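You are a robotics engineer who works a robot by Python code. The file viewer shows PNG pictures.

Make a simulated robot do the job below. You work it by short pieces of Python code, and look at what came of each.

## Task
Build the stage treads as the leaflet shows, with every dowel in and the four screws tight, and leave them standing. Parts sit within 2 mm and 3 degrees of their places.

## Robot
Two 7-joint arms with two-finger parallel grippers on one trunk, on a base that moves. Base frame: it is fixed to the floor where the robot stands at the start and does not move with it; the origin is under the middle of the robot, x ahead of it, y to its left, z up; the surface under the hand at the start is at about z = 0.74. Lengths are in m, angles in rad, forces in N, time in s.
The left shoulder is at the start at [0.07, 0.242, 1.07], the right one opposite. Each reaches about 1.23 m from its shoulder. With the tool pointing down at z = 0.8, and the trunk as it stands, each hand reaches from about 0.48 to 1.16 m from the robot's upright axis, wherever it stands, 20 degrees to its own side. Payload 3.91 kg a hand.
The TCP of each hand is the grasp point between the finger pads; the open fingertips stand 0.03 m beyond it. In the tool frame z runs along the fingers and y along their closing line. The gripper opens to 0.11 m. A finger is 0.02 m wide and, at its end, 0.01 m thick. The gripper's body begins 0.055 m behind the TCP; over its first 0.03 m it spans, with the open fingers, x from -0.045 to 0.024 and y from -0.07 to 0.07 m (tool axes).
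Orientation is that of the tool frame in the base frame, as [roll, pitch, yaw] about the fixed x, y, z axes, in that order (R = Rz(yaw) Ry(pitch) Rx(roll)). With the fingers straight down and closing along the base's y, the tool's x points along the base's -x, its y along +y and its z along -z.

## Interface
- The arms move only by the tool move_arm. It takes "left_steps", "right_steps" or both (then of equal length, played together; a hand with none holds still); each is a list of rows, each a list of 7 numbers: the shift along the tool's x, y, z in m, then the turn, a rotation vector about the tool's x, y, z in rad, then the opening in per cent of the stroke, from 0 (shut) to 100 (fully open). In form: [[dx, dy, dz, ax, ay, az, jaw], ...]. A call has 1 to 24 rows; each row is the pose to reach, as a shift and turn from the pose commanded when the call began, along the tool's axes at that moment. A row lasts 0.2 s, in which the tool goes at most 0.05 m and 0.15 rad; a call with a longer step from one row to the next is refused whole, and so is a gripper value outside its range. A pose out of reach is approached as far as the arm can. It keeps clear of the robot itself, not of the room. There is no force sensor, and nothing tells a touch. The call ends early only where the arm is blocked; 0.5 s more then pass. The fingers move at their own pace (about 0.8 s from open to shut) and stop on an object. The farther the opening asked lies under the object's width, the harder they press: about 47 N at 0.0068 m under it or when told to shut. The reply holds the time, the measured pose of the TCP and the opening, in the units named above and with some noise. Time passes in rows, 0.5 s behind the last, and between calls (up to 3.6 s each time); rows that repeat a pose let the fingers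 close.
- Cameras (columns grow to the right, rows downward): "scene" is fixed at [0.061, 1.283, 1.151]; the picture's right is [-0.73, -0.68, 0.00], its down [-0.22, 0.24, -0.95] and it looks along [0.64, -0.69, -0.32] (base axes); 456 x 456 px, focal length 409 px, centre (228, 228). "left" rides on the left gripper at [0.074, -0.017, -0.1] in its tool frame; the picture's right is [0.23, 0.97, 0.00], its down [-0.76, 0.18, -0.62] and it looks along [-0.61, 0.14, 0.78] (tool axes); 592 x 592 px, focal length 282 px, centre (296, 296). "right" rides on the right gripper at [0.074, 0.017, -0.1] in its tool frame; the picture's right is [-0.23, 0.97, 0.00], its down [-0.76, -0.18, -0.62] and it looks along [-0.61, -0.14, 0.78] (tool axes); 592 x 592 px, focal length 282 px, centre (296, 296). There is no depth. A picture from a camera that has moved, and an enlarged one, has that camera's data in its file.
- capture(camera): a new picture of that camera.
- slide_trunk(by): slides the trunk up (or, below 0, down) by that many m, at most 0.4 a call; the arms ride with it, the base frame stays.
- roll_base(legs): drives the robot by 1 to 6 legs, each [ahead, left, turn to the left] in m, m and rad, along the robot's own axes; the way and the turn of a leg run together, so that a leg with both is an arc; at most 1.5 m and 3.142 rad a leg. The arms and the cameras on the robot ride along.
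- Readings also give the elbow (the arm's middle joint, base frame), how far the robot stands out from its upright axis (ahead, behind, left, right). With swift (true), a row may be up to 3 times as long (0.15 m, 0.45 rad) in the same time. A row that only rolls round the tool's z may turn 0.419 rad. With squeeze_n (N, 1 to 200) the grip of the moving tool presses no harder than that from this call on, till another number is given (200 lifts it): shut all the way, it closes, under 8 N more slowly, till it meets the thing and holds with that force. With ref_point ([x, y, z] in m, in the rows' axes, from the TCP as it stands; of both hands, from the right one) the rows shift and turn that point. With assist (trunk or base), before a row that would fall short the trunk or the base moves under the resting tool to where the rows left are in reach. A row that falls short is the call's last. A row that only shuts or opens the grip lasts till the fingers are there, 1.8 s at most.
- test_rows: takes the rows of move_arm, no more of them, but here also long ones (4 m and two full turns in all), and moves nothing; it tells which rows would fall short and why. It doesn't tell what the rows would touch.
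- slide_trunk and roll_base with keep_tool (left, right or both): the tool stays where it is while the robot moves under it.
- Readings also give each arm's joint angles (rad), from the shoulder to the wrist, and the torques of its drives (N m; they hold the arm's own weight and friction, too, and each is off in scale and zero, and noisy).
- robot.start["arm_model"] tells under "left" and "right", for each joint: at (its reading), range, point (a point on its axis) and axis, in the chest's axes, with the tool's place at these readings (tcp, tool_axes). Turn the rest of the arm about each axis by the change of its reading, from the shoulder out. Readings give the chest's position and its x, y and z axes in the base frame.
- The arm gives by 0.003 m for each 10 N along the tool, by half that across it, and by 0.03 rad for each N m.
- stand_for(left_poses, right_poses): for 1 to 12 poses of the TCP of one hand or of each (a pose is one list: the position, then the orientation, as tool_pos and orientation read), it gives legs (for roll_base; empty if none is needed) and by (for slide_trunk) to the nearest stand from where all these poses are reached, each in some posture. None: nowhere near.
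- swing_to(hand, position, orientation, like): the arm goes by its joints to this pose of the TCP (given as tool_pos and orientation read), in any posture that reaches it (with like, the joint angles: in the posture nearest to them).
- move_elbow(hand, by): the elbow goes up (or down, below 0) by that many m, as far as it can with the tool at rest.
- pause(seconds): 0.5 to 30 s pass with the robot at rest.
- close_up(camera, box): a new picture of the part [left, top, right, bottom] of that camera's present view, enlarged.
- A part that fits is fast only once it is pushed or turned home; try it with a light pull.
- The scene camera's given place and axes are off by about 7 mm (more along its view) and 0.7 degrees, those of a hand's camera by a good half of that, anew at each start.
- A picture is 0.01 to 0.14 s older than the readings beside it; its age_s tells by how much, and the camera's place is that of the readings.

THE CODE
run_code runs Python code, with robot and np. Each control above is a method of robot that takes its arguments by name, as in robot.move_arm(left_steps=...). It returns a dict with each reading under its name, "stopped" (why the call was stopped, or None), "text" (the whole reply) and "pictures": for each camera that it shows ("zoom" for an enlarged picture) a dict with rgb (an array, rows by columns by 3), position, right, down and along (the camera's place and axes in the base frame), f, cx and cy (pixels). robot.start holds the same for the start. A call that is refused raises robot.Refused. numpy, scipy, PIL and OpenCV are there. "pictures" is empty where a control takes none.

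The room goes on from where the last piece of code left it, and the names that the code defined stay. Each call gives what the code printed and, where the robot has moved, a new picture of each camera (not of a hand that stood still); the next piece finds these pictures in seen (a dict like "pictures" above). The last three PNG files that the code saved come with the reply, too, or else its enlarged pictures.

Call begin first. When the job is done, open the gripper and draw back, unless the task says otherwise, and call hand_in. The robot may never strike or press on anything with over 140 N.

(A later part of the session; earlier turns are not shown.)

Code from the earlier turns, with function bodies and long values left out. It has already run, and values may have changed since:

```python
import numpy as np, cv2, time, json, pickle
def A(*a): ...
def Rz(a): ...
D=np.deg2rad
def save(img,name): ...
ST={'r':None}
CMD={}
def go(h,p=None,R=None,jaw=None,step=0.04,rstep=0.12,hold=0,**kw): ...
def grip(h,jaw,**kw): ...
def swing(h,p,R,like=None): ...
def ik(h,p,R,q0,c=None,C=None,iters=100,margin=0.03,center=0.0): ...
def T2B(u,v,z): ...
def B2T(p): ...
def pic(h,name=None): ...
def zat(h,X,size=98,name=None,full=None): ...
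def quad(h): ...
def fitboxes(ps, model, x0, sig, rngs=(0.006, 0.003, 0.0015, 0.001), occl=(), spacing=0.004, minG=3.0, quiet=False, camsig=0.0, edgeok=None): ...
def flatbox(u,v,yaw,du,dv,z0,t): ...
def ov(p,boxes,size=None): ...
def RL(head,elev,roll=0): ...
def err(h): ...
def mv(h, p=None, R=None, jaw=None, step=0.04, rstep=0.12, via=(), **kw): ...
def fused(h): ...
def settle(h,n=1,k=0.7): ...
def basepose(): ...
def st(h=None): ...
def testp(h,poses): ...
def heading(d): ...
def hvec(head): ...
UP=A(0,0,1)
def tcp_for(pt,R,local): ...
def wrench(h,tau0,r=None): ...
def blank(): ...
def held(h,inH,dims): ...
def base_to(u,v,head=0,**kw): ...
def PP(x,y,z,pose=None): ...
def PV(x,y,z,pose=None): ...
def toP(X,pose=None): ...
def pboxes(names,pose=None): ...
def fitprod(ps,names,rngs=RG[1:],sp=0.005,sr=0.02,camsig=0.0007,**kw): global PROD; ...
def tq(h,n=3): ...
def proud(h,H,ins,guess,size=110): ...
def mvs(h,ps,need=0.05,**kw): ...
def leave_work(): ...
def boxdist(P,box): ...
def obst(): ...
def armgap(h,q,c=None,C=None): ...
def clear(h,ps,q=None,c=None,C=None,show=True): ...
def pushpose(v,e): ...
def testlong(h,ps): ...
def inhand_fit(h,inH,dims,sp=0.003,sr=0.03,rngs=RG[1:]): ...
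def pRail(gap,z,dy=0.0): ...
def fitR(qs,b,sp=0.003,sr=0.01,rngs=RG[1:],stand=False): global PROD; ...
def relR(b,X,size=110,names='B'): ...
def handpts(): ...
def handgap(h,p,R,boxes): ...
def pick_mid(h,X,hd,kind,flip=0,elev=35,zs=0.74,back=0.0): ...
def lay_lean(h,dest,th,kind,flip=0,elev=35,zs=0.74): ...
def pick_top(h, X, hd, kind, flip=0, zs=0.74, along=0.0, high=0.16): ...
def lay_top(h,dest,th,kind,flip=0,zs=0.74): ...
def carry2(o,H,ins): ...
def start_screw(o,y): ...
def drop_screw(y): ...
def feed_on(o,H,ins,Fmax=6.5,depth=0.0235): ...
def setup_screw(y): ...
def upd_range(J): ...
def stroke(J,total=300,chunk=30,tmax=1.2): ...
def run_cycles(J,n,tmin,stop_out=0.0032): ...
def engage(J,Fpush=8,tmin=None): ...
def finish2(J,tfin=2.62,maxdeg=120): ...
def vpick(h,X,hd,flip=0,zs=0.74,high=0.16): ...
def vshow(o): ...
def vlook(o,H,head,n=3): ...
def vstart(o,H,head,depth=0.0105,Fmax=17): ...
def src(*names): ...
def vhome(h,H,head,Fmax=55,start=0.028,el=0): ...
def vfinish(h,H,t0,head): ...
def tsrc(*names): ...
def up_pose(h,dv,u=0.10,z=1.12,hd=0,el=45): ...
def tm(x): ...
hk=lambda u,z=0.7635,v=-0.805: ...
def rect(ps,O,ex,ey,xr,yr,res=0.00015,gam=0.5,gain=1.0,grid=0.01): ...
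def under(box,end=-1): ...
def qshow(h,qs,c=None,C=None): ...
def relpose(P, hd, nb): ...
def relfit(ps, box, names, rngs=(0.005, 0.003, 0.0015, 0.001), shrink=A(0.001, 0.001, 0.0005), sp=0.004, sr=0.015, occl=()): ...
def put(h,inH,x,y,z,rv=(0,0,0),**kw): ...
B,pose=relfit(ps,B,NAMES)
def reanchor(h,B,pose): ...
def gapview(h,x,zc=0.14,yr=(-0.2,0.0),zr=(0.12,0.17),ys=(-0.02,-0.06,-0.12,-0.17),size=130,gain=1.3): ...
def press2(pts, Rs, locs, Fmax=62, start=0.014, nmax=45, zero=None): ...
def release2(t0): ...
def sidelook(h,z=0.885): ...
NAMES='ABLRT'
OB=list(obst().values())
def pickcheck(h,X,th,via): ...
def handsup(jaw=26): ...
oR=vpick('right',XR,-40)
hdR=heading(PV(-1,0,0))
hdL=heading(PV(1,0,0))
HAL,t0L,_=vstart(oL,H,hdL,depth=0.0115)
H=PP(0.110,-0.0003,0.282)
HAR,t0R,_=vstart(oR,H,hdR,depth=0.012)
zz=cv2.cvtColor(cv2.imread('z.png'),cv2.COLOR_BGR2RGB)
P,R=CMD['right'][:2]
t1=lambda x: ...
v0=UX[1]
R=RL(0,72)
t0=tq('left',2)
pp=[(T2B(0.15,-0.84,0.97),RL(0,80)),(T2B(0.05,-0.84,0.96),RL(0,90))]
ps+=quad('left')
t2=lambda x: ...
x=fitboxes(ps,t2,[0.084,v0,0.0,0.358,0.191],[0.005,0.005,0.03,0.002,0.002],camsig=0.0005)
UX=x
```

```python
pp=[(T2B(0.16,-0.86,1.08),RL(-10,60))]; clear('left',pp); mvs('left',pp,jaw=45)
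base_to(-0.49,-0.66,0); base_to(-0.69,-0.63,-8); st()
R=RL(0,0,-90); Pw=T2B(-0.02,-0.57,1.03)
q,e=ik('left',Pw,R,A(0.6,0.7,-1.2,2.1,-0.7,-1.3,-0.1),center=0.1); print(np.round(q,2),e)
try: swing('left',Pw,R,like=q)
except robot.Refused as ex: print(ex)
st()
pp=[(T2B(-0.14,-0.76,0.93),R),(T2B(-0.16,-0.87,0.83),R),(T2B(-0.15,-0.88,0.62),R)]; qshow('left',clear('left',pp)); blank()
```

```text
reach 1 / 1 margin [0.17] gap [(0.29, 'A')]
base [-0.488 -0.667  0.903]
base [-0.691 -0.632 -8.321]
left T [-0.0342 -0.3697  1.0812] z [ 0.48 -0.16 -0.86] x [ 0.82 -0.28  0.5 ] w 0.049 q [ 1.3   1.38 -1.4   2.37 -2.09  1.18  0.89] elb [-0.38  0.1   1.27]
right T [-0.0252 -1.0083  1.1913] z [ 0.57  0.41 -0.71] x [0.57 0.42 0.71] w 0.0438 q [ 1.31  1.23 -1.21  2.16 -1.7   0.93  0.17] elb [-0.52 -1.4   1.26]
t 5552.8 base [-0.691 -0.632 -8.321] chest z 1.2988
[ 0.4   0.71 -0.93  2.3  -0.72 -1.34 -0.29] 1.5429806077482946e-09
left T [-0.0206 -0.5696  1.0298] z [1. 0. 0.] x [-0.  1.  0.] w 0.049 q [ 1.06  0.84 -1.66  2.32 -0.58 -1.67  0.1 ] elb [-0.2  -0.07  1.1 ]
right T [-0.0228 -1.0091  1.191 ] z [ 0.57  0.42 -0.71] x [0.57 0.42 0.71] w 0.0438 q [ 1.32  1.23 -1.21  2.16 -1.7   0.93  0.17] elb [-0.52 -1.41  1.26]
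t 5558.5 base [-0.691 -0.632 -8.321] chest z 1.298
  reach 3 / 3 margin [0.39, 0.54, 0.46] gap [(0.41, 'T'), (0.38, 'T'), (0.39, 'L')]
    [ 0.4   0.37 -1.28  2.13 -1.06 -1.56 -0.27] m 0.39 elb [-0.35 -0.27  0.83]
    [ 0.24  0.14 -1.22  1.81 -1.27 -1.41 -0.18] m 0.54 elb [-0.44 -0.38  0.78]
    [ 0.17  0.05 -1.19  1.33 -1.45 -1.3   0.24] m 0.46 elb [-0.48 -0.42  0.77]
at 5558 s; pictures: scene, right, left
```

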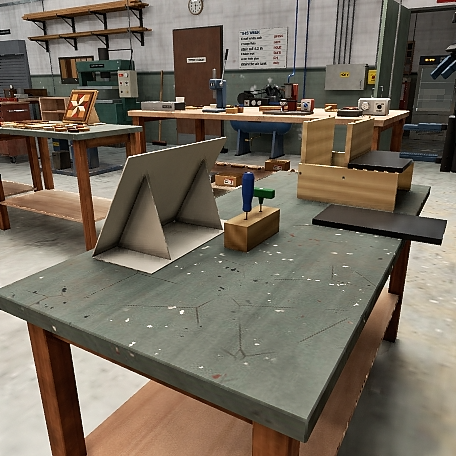

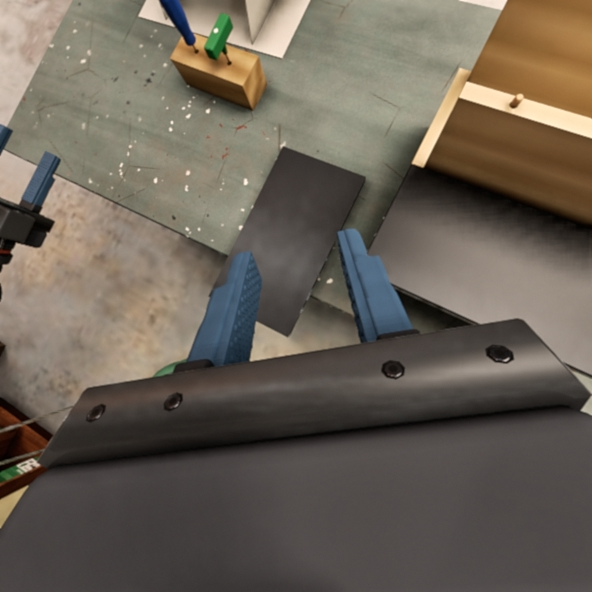

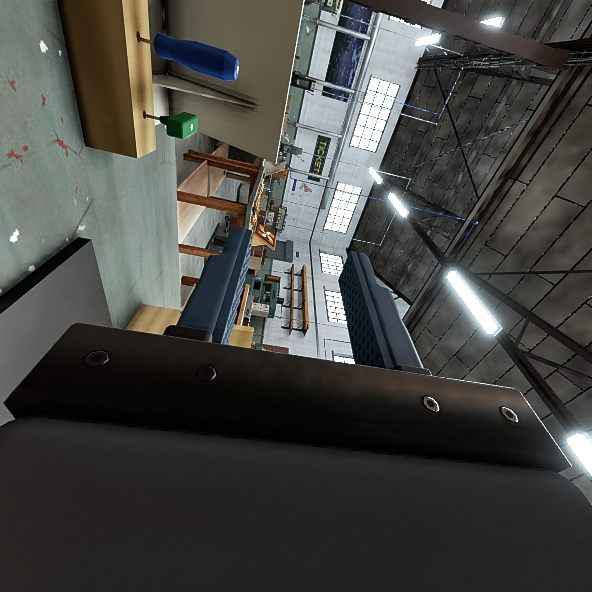

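```python
mvs('left',pp,jaw=35)
TU=flatbox(UX[0],UX[1],UX[2],0.358,0.191,0.74,0.018)
def under2(h,box,xh=0.069):
    c,Rb,d=box; O=c+Rb@A(-d[0]/2,0,-d[2]/2); f=pic(h)
    zs=[zat(h,O+Rb@A(xh,y,0),130,full=f) for y in (-0.08,-0.02,0.03,0.08)]; return rect(zs,O,Rb[:,1],Rb[:,0],(-0.11,0.11),(0.045,0.09),gain=1.8)
a=under2('left',TU); f=pic('left')
mv('left',T2B(-0.15,-0.84,0.62),R); b=under2('left',TU)
save(np.vstack([a,b]),'z')
```

```text
at 5563 s; pictures: scene, left, z.png
```

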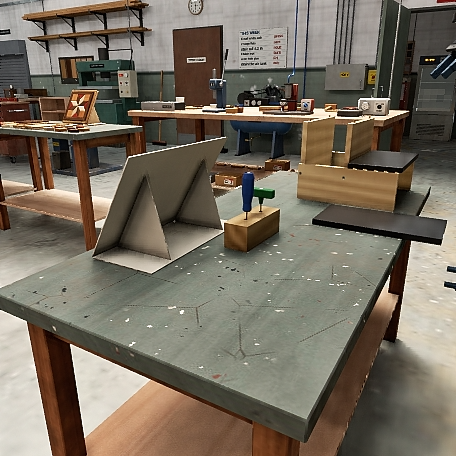

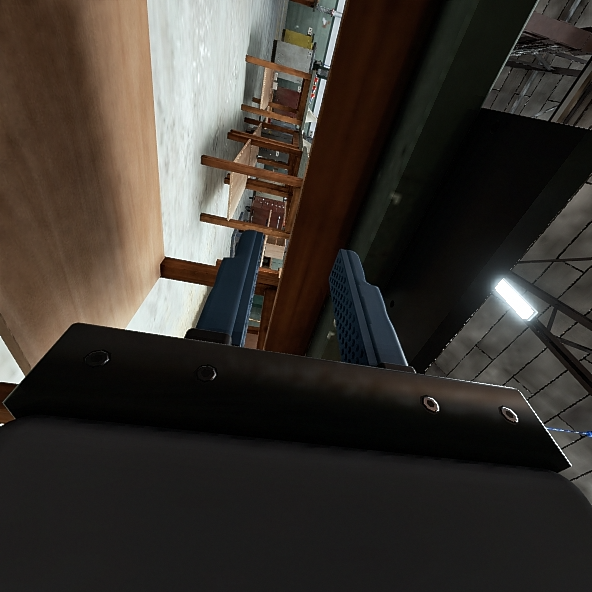

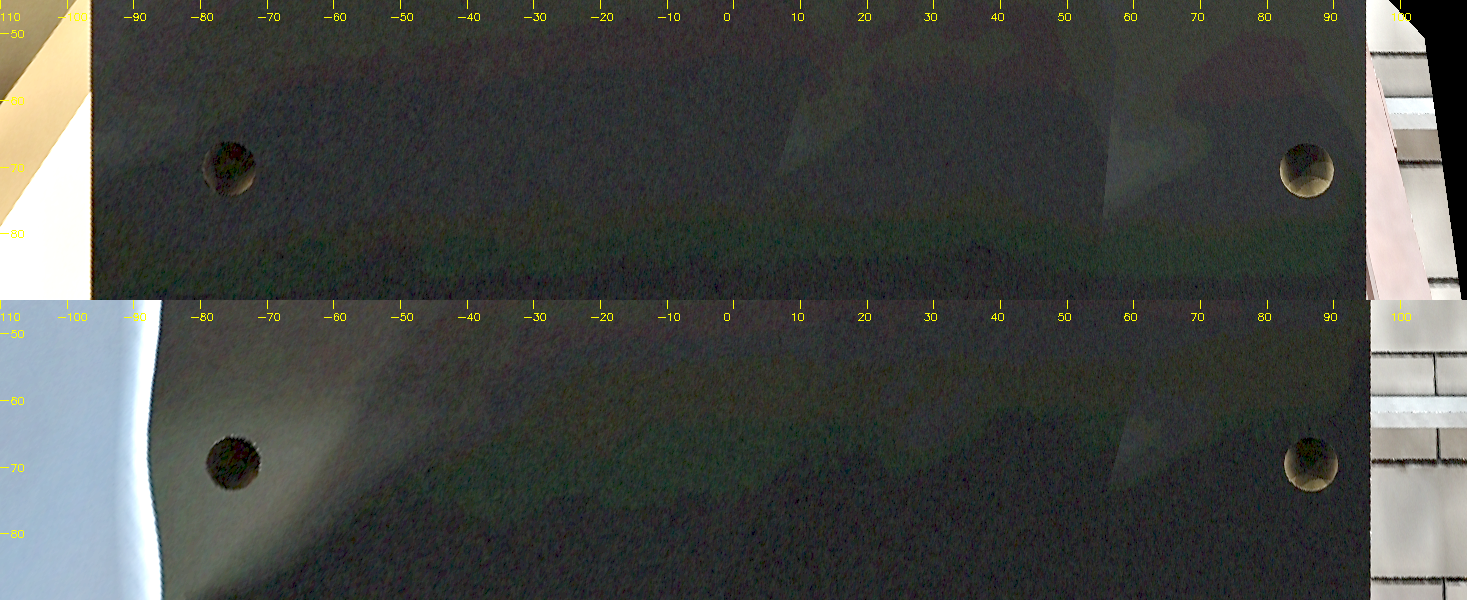

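```python
b=basepose(); mvs('right',[(T2B(-0.05,-1.20,1.22),RL(45,45))])
c,Rb,d=TU; hT=heading(Rb[:,0]); R=RL(hT,0,-90); G0=c+Rb@A(-0.179+0.033,-0.0005,0); print(hT,np.round(B2T(G0),4))
mvs('left',[(G0-hvec(hT)*0.095-UP*0.06,R),(G0-hvec(hT)*0.09,R)],jaw=35); settle('left')
a=ov(pic('left'),[TU])
t0=tq('left',2); mv('left',G0-hvec(hT)*0.045,R,step=0.01); print(np.round(wrench('left',t0),1)); mv('left',G0,R,step=0.01); settle('left'); print(np.round(wrench('left',t0),1),err('left'))
t0=tq('left',2); b=ov(pic('left'),[TU])
grip('left',0,squeeze_n=12,hold=3); w=grip('left',0,squeeze_n=200,hold=2); print(w,np.round(wrench('left',t0),1))
P,Rm=fused('left'); inU=(Rm.T@(c-P),Rm.T@Rb); DU=A(0.358,0.191,0.018); print(np.round(inU[0],4))
save(np.hstack([a,b]),'z')
```

```text
0.06017290936713644 [-0.0635 -0.8521  0.749 ]
[ 1.8 -1.5  0.9]
[ 5.5 -0.9  1.2] (array([ 0.001 , -0.0009,  0.0001]), array([ 0.0027,  0.0018, -0.0001]))
0.0178 [-0.6  1.3  3.7]
[ 0.0014 -0.0001  0.1457]
at 5575 s; pictures: scene, right, left, z.png
```

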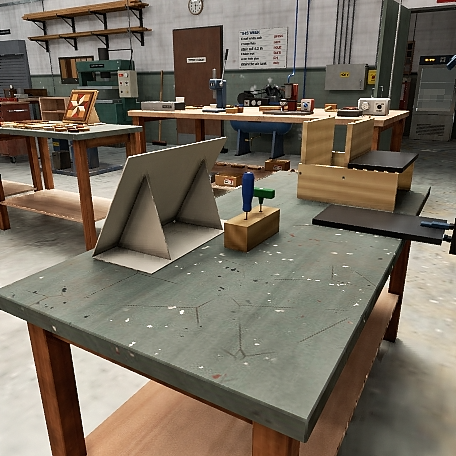

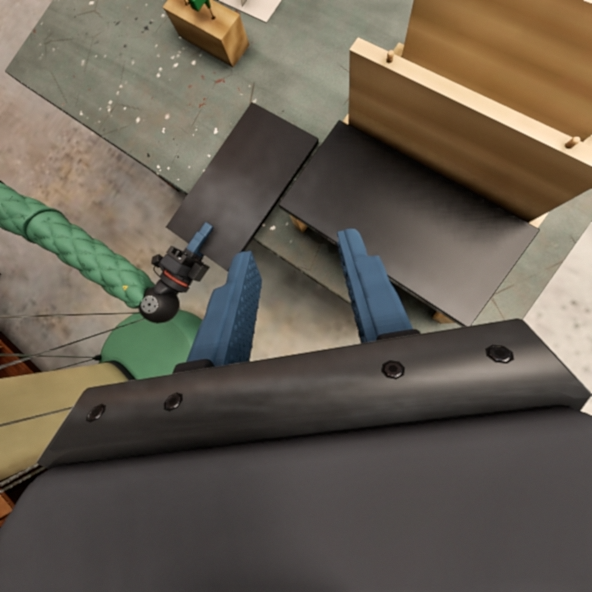

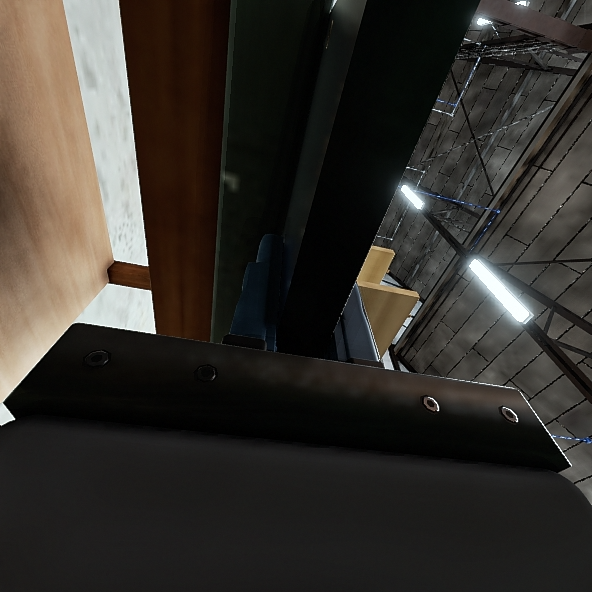

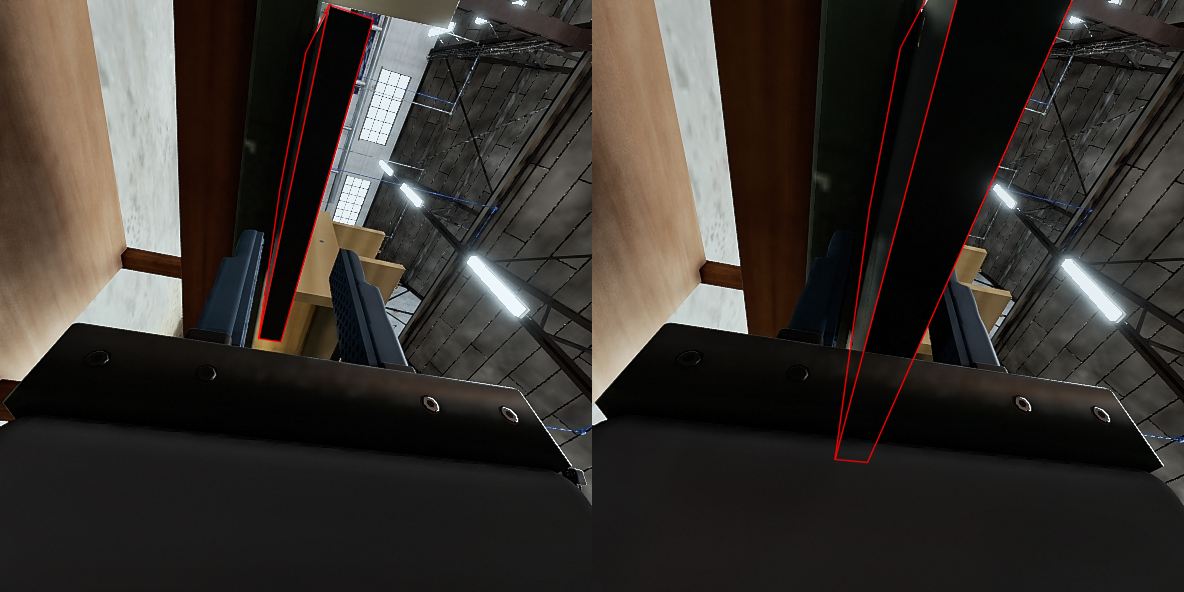

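```python
R2=RL(hT,-2,-90); mv('left',G0+UP*0.004,R2,step=0.002,rstep=0.02); mv('left',G0+UP*0.04,R2,step=0.008); print(np.round(wrench('left',t0),1),ST['r']['left_gripper_width'])
pp=[(T2B(-0.06,-0.78,0.93),RL(0,-1,-90)),(T2B(0.0,-0.60,1.10),RL(-20,0,-90))]; qshow('left',clear('left',pp)); mvs('left',pp,step=0.02,rstep=0.05); st()
pp=[(T2B(0.0+0.09*k/4,-0.60,1.10+0.03*k/4),RL(-20-79*k/4,0,-90)) for k in range(1,5)]; qshow('left',clear('left',pp)); print(testp('left',pp))
B=held('left',inU,DU); save(ov(pic('right'),[B]),'z')
```

```text
[-0.2  1.4 10.7] 0.0178
  reach 2 / 2 margin [0.51, 0.16] gap [(0.34, 'T'), (0.47, 'drv')]
    [ 0.47  0.35 -1.22  2.   -0.99 -1.47 -0.23] m 0.51 elb [-0.32 -0.29  0.85]
    [ 0.53  0.82 -0.9   2.35 -0.42 -1.03 -0.34] m 0.16 elb [-0.32 -0.07  0.98]
left T [-0.0002 -0.6002  1.1002] z [ 0.94 -0.34  0.01] x [ 0.34  0.94 -0.01] w 0.0178 q [ 0.85  0.92 -1.27  2.37 -0.47 -1.16 -0.09] elb [-0.25 -0.04  1.07]
right T [-0.0485 -1.2007  1.2198] z [ 0.5  0.5 -0.7] x [0.5  0.5  0.71] w 0.0438 q [ 1.24  1.44 -1.1   1.93 -1.19  1.01 -0.53] elb [-0.63 -1.42  1.28]
t 5585.2 base [-0.691 -0.632 -8.321] chest z 1.3002
  reach 4 / 4 margin [0.24, 0.37, 0.55, 0.76] gap [(0.42, 'drv'), (0.36, 'drv'), (0.29, 'drv'), (0.23, 'drv')]
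    [ 0.88  1.03 -1.24  2.28 -0.41 -0.64 -0.02] m 0.24 elb [-0.27 -0.    1.12]
    [ 0.9   1.06 -1.18  2.14 -0.43 -0.13  0.06] m 0.37 elb [-0.28  0.01  1.13]
    [ 0.9   1.   -1.09  1.96 -0.43  0.37  0.08] m 0.55 elb [-0.26 -0.01  1.12]
    [ 0.96  0.91 -1.07  1.75 -0.4   0.84  0.07] m 0.76 elb [-0.22 -0.05  1.11]
every row is in reach
at 5585 s; pictures: scene, left, z.png
```

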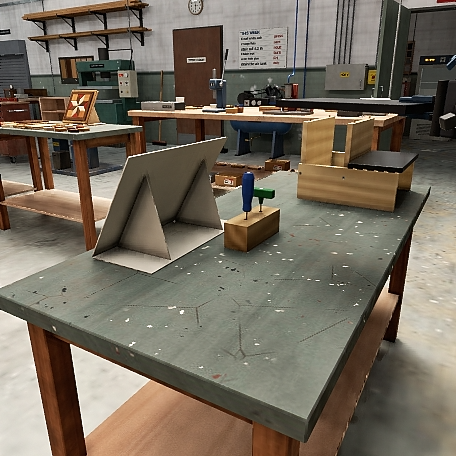

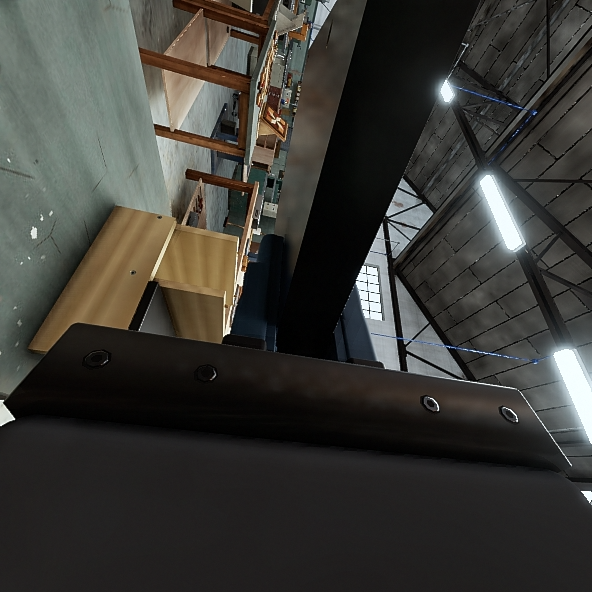

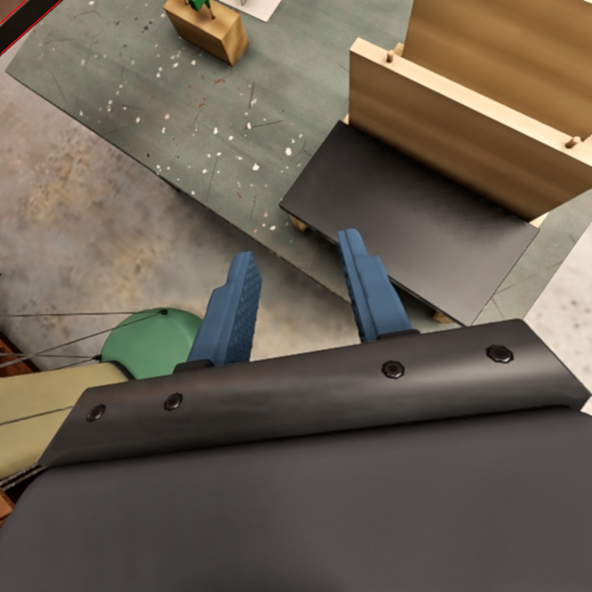

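```python
for p in pp:
    mvs('left',[p],step=0.02,rstep=0.05); print(np.round(ST['r']['left_joint angles'],2),ST['r']['left_gripper_width'])
st(); B=held('left',inU,DU); save(ov(pic('right'),[B]),'z')
```

```text
[ 0.92  1.03 -1.27  2.3  -0.42 -0.66 -0.01] 0.0178
[ 1.    1.08 -1.29  2.16 -0.67 -0.17  0.32] 0.0178
[ 0.85  1.   -1.02  1.98 -0.56  0.38  0.19] 0.0178
[ 0.91  0.89 -0.98  1.77 -0.48  0.85  0.16] 0.0178
left T [ 0.0903 -0.5993  1.1317] z [-0.16 -0.99 -0.  ] x [ 0.99 -0.16 -0.01] w 0.0178 q [ 0.91  0.89 -0.98  1.77 -0.48  0.85  0.16] elb [-0.23 -0.05  1.09]
right T [-0.0486 -1.2005  1.2201] z [ 0.5  0.5 -0.7] x [0.5  0.5  0.71] w 0.0438 q [ 1.3   1.45 -1.17  1.94 -1.18  1.   -0.54] elb [-0.63 -1.42  1.29]
t 5600.1 base [-0.691 -0.632 -8.321] chest z 1.3005
at 5600 s; pictures: scene, left, z.png
```

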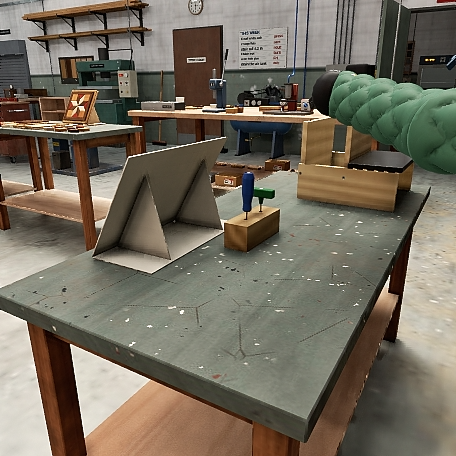

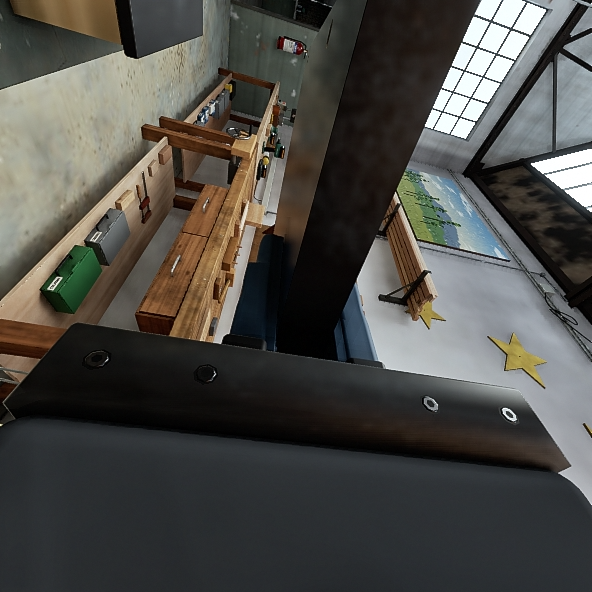

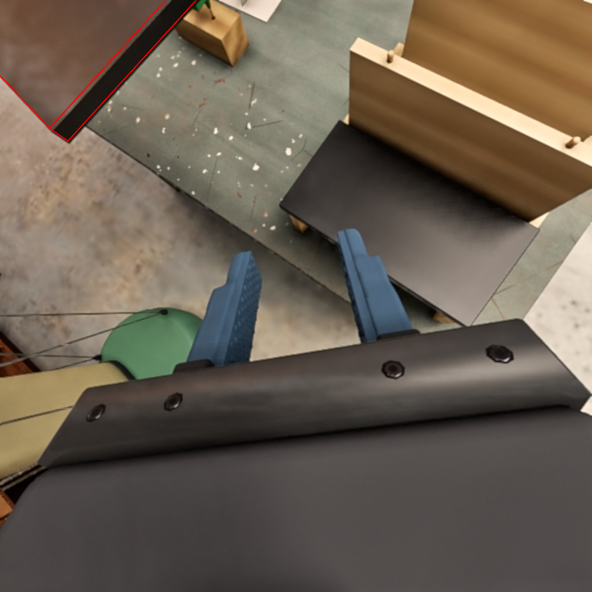

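```python
base_to(-0.46,-0.65,0); base_to(-0.45,-1.20,0); st()
B=held('left',inU,DU); print(np.round(toP(B[0]),4))
pp=[(PP(0.33,0.06,0.40),RL(hdR-8,20))]; qshow('right',clear('right',pp)); mvs('right',pp,jaw=70)
fitprod(quad('right'),NAMES,occl=[B]); save(ov(pic('right'),[B]+pboxes(NAMES)),'z')
```

```text
base [-0.452 -0.651  0.273]
base [-0.452 -1.209  0.96 ]
left T [ 0.315  -1.0492  1.1294] z [ 0. -1.  0.] x [ 1.    0.   -0.01] w 0.0178 q [ 0.9   0.89 -0.98  1.77 -0.48  0.85  0.15] elb [-0.09 -0.55  1.09]
right T [ 0.2725 -1.6651  1.2205] z [ 0.41  0.58 -0.71] x [0.41 0.57 0.71] w 0.0438 q [ 1.3   1.45 -1.17  1.94 -1.18  1.   -0.53] elb [-0.27 -1.97  1.29]
t 5607.4 base [-0.452 -1.209  0.96 ] chest z 1.3024
[-0.008   0.0729  0.3895]
  reach 1 / 1 margin [0.7] gap [(0.34, 'A')]
    [ 1.06  1.22 -1.12  1.81 -0.63  0.91 -1.27] m 0.70 elb [-0.17 -1.94  1.21]
  prod moved [0.3 0.2] -0.23 at [ 0.2439 -1.2017] -91.07
at 5609 s; pictures: scene, right, left, z.png
```

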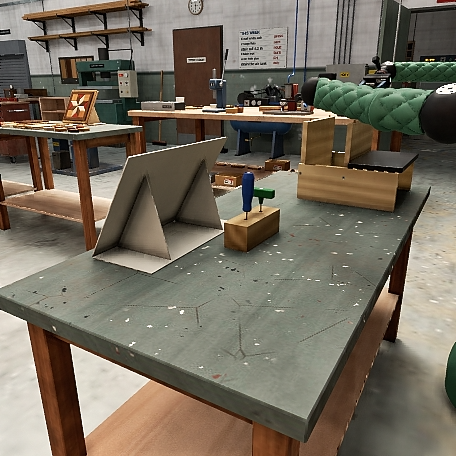

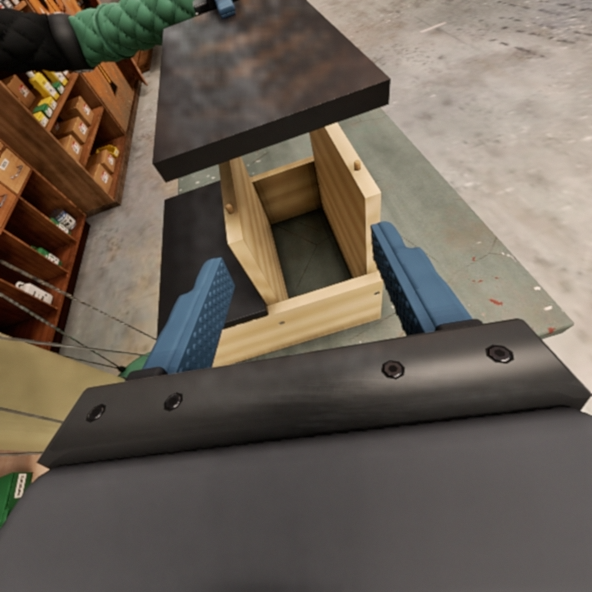

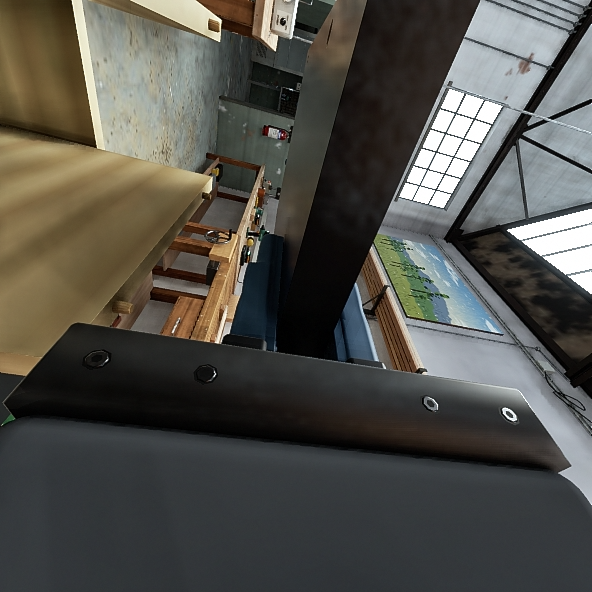

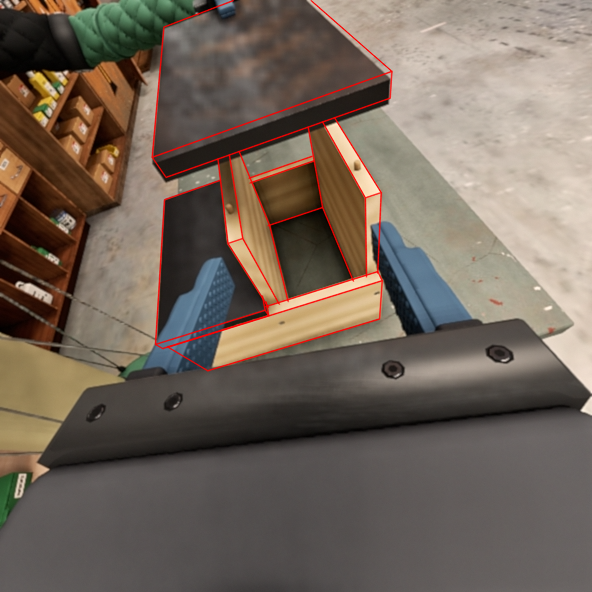

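```python
YU=0.0747
put('left',inU,0,YU,0.291+0.027,step=0.015,rstep=0.03); settle('left')
ps=quad('right'); fs=[pic('right')]
for p in [(PP(0.27,-0.10,0.40),RL(55,15)),(PP(0.05,-0.17,0.42),RL(15,20))]:
    print(handgap('right',*p,OB+[held('left',inU,DU)])); clear('right',[p]); mvs('right',[p]); ps+=quad('right'); fs.append(pic('right'))
B,pose=relfit(ps,held('left',inU,DU),NAMES,shrink=A(0,0,0)); save(np.hstack([ov(f,[B]+pboxes(NAMES,pose)) for f in fs]),'z')
```

```text
[0.191, 0.236, 0.24]
  reach 1 / 1 margin [0.13] gap [(0.31, 'A')]
[0.206, 0.257, 0.262]
  reach 0 / 1 margin [] gap []
Traceback (most recent call last):
  File "code305", line 5, in <module>
    print(handgap('right',*p,OB+[held('left',inU,DU)])); clear('right',[p]); mvs('right',[p]); ps+=quad('right'); fs.append(pic('right'))
                                                                             ~~~^^^^^^^^^^^^^
  File "code172", line 4, in mvs
    if not okpath(h,ps,need): raise Halt('path '+testp(h,ps[:3]))
                              ^^^^^^^^^^^^^^^^^^^^^^^^^^^^^^^^^^^
Halt: path right hand would fall short: row 1 (row 1: joint 4 at its end (1 is at the shoulder); short by 0.173 m and 0.524 rad; the last pose is in reach with the trunk moved by -0.35 m; with assist the robot looks for a place from which the rows are in reach)
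at 5613 s; pictures: scene, right, left, 10810_zoom.png, 10811_zoom.png, 10812_zoom.png
```

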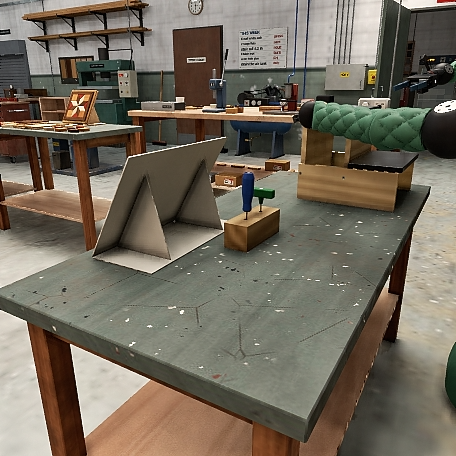

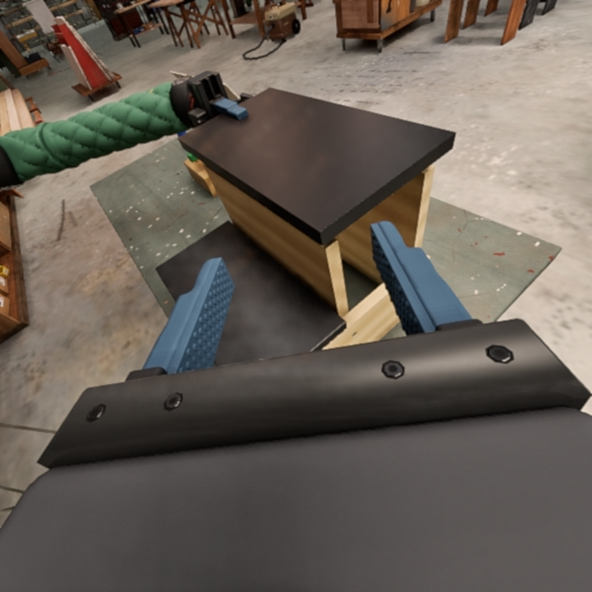

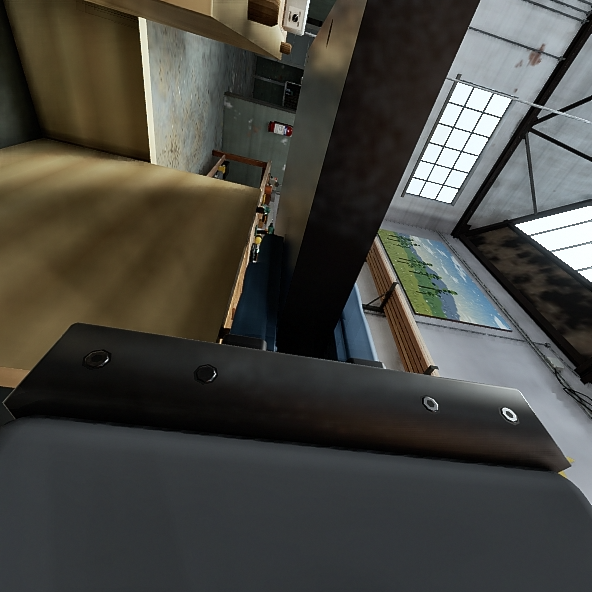

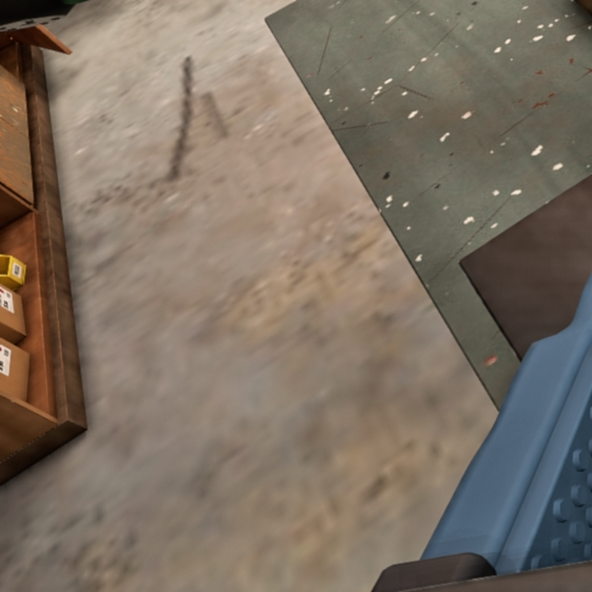

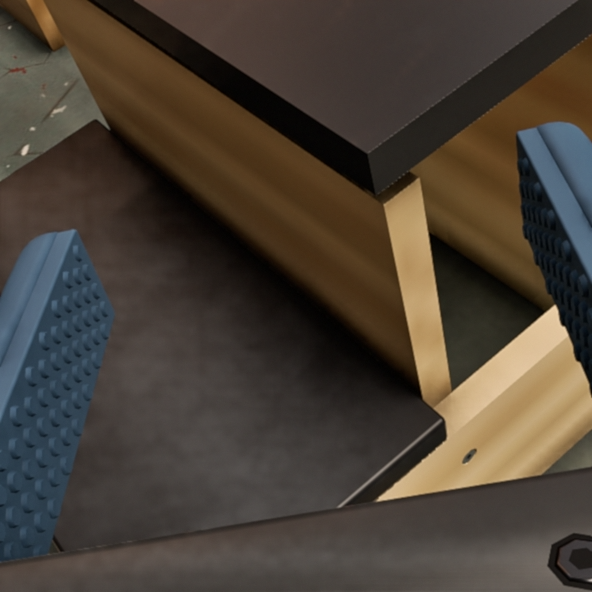

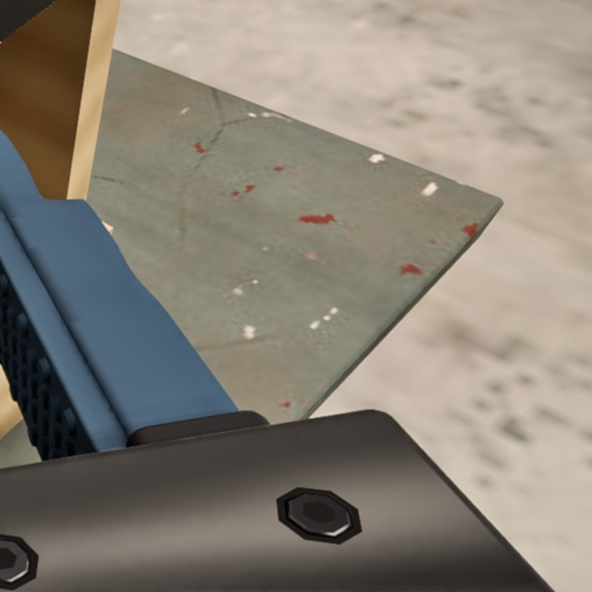

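```python
Rv=RL(75,0,90); cam=PP(0.37,0.105,0.258); Pv=cam-Rv@A(0.074,0.017,-0.1); print(np.round(toP(Pv),3))
pp=[(PP(0.30,0.02,0.38),RL(75,10)),(Pv+UP*0.06-Rv[:,2]*0.02,Rv),(Pv,Rv)]; clear('right',pp); print([handgap('right',p,r,OB+[held('left',inU,DU)]) for p,r in pp]); mvs('right',pp,jaw=100)
ps+=quad('right'); fs.append(pic('right'))
B,pose=relfit(ps,held('left',inU,DU),NAMES,shrink=A(0,0,0)); save(np.hstack([ov(f,[B]+pboxes(NAMES,pose)) for f in fs]),'z')
```

```text
[0.255 0.057 0.275]
  reach 3 / 3 margin [0.56, 0.67, 0.73] gap [(0.29, 'A'), (0.25, 'A'), (0.22, 'A')]
[[0.171, 0.218, 0.227], [0.139, 0.181, 0.192], [0.12, 0.163, 0.175]]
fit n 2137 med mm 0.127 sd [0.4  0.41 0.29 0.4  0.42 0.07 0.29 0.52 0.4 ]
  in frame [  1.   72.5 318.5] rot [-0.09  0.16 -0.16] | frame moved [0.6 0.2] 0.13
at 5618 s; pictures: scene, right, z.png
```

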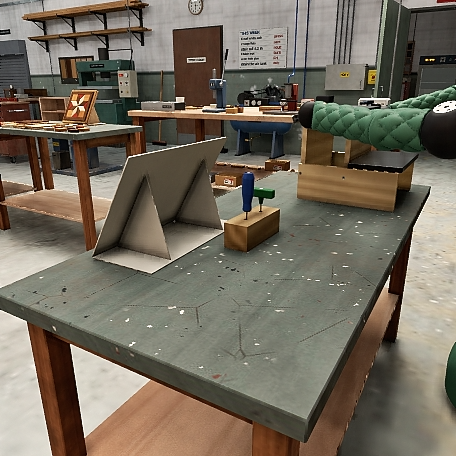

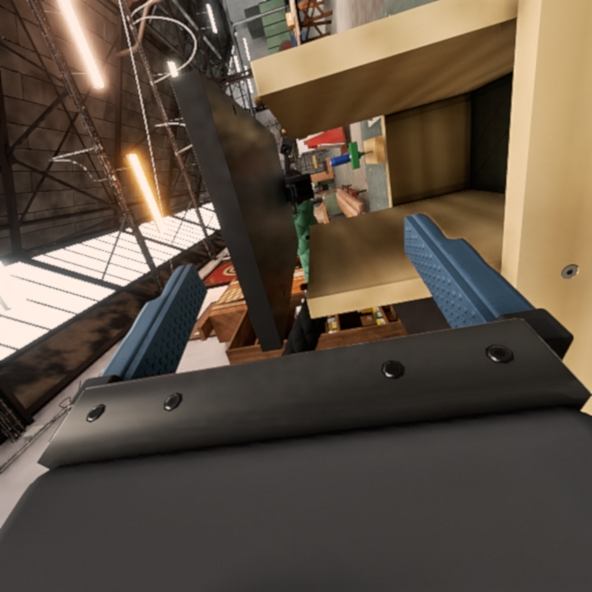

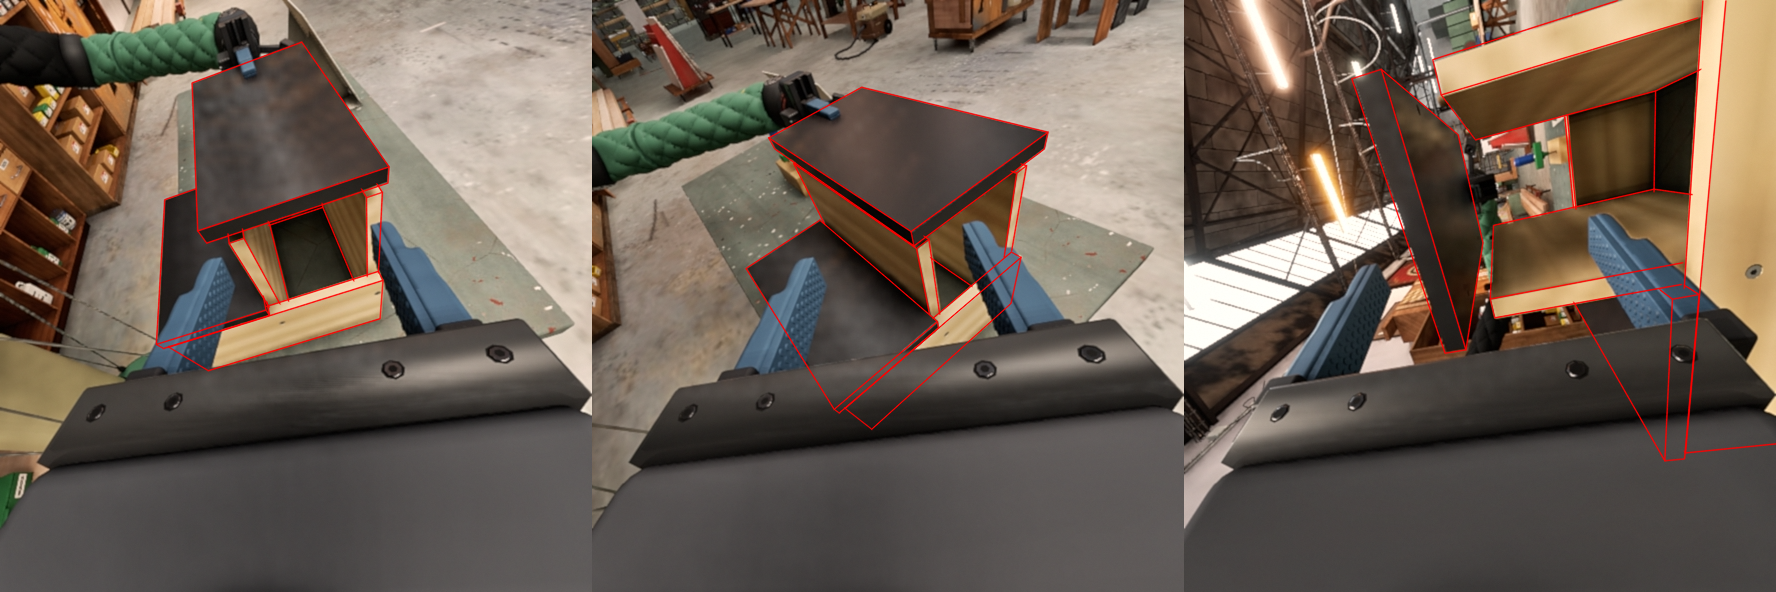

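```python
inU=reanchor('left',B,pose); print(np.round(inU[0],4))
put('left',inU,0,YU,0.291+0.0135,step=0.004); settle('left')
def pairs(h,holes,size=40):
    f=pic(h); out=[]
    for x,y in holes:
        H=PP(x,y,0.292); z=zat(h,H,size,full=f); dv=H-z['position']; dv[2]=0; dv/=np.linalg.norm(dv); ex=np.cross(dv,UP)
        im=rect([z],H,ex,UP,(-0.015,0.015),(-0.012,0.012),res=0.0001,gam=0.5,gain=1.3,grid=0)[::-1].copy()
        cv2.putText(im,'%s %d,%d ex(%.2f,%.2f)'%(h[0],x*1000,y*1000,ex@PV(1,0,0),ex@PV(0,1,0)),(2,12),0,0.42,(255,255,0),1); out.append(im)
    return np.hstack(out)
HO=[(0.11,0.161),(0.11,0),(-0.11,0.161),(-0.11,0)]
save(np.vstack([pairs('right',HO),pairs('left',HO,60)]),'z')
```

```text
[-0.0013 -0.0013  0.1471]
at 5619 s; pictures: scene, left, z.png
```

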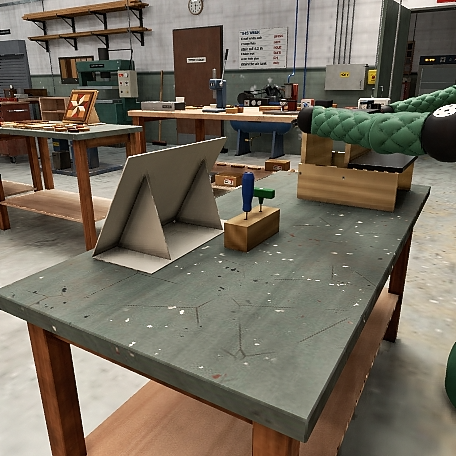

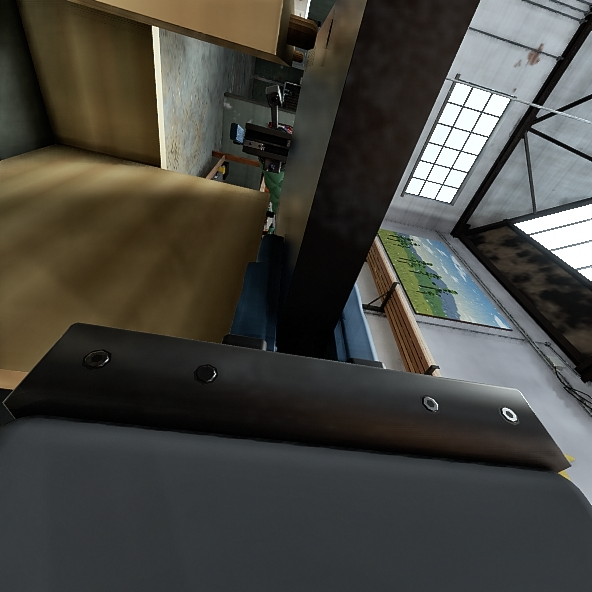

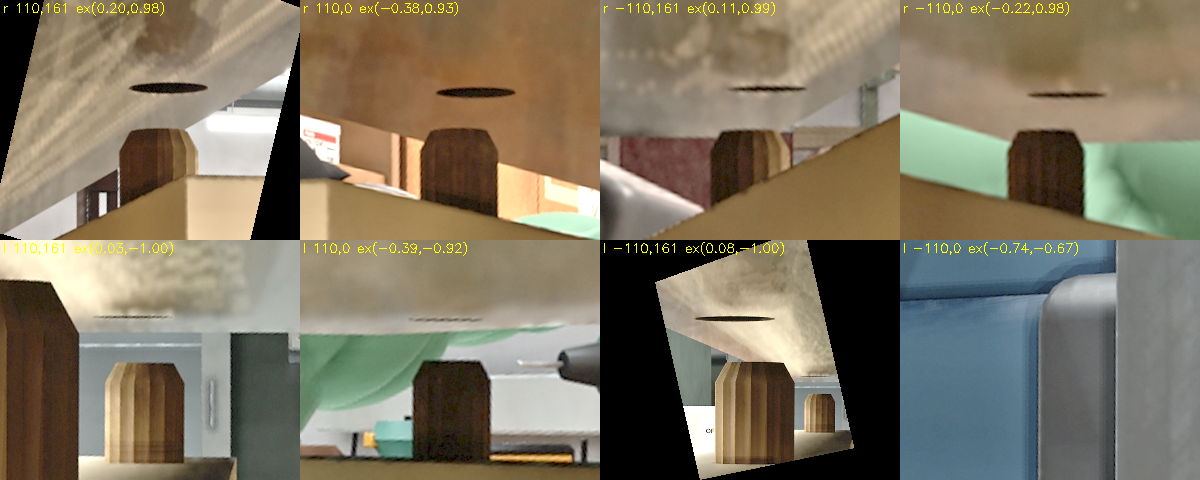

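```python
def shiftboard(h,inH,dx,dy,dz,yaw=0,**kw):
    P,R=CMD[h][:2]; c=P+R@inH[0]; Q=Rz(D(yaw)); go(h,c+Q@(P-c)+PV(dx,dy,dz)*0.001,Q@R,verbose=False,**kw)
print(err('left'))
shiftboard('left',inU,1.2,-1.55,-2.0,0.17); print(err('left'))
save(np.vstack([pairs('right',HO),pairs('left',HO,60)]),'z')
```

```text
(array([ 0.    ,  0.0021, -0.0006]), array([ 0.0004, -0.0001, -0.0014]))
(array([ 0.0002,  0.0008, -0.0004]), array([-0.0018, -0.0046,  0.0036]))
at 5620 s; pictures: scene, z.png
```

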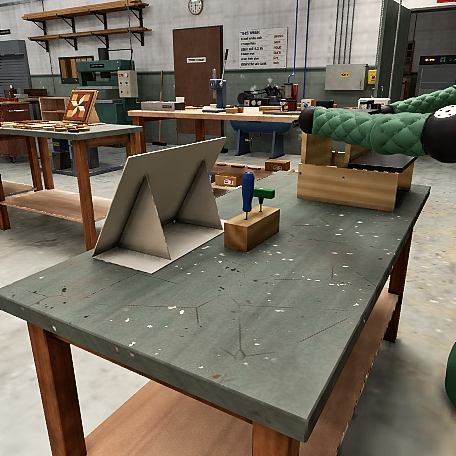

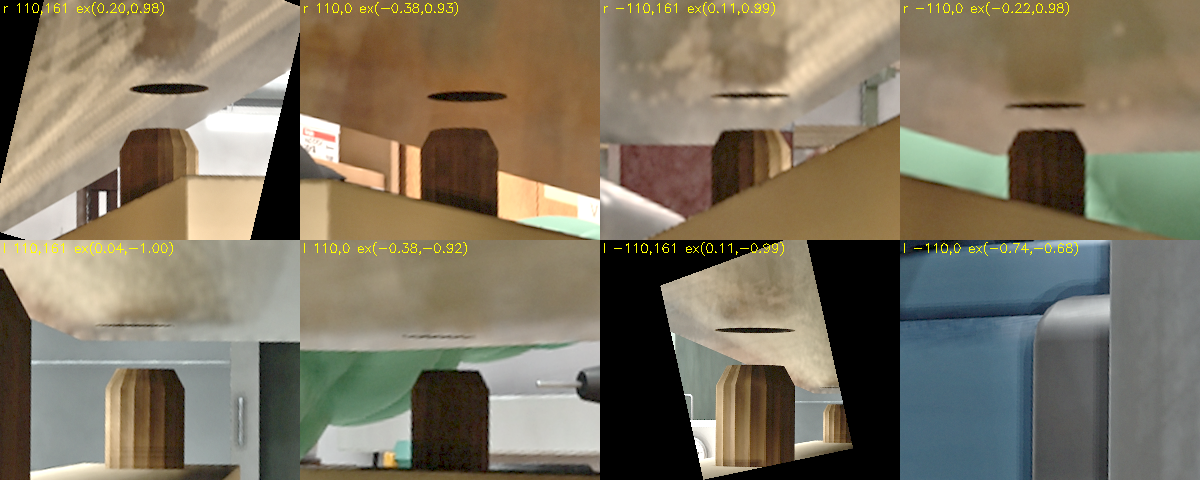

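```python
t0L=tq('left',3); rows=[pairs('right',HO)]
shiftboard('left',inU,-0.3,-0.3,-1.2,-0.10); rows.append(pairs('right',HO)); print(np.round(wrench('left',t0L),1))
shiftboard('left',inU,0,0,-1.0,0); rows.append(pairs('right',HO)); print(np.round(wrench('left',t0L),1))
save(np.vstack(rows),'z')
```

```text
[ 0.4 -0.2 -0.5]
[ 0.4 -1.2 -0.7]
at 5622 s; pictures: scene, z.png
```

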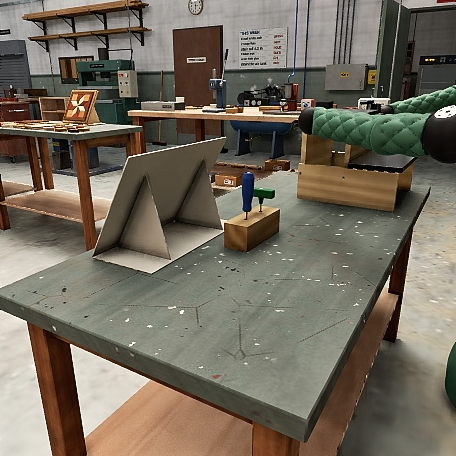

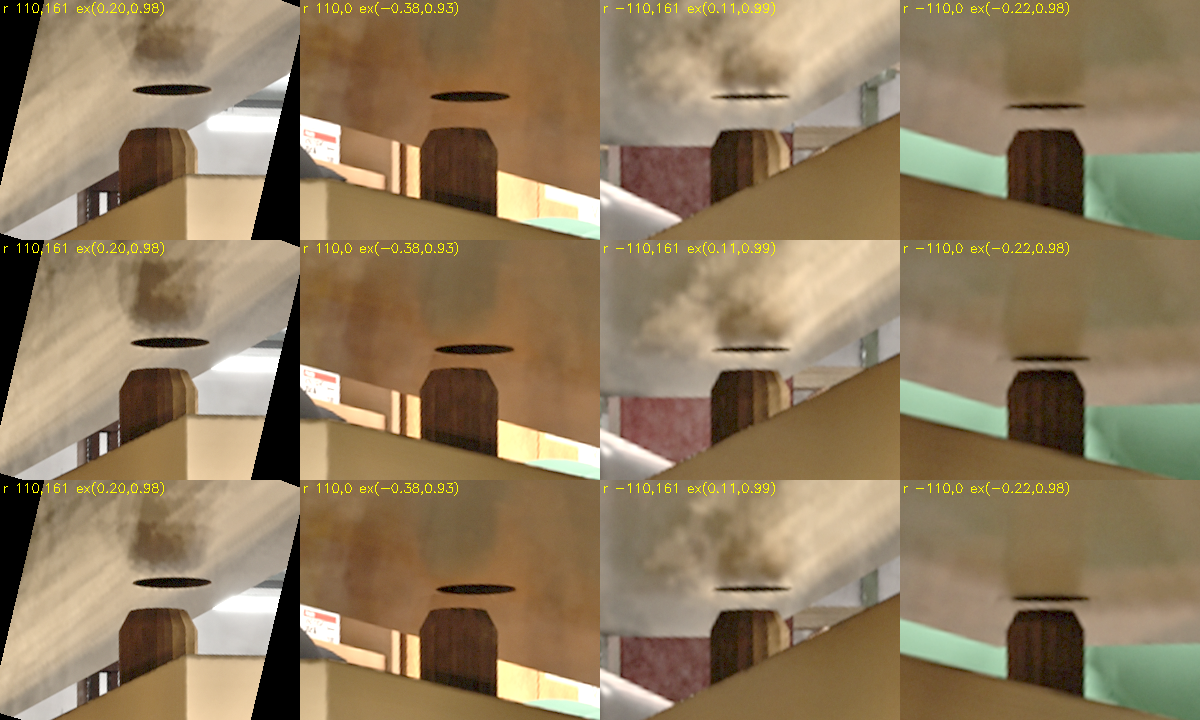

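```python
shiftboard('left',inU,0.4,-0.9,0,-0.30); rows=[pairs('right',HO)]; print(np.round(wrench('left',t0L),1))
go('left',verbose=False); rows.append(pairs('right',HO)); rows.append(pairs('left',HO,60))
save(np.vstack(rows),'z')
```

```text
[-0.1  0.7  0.5]
at 5623 s; pictures: scene, z.png
```

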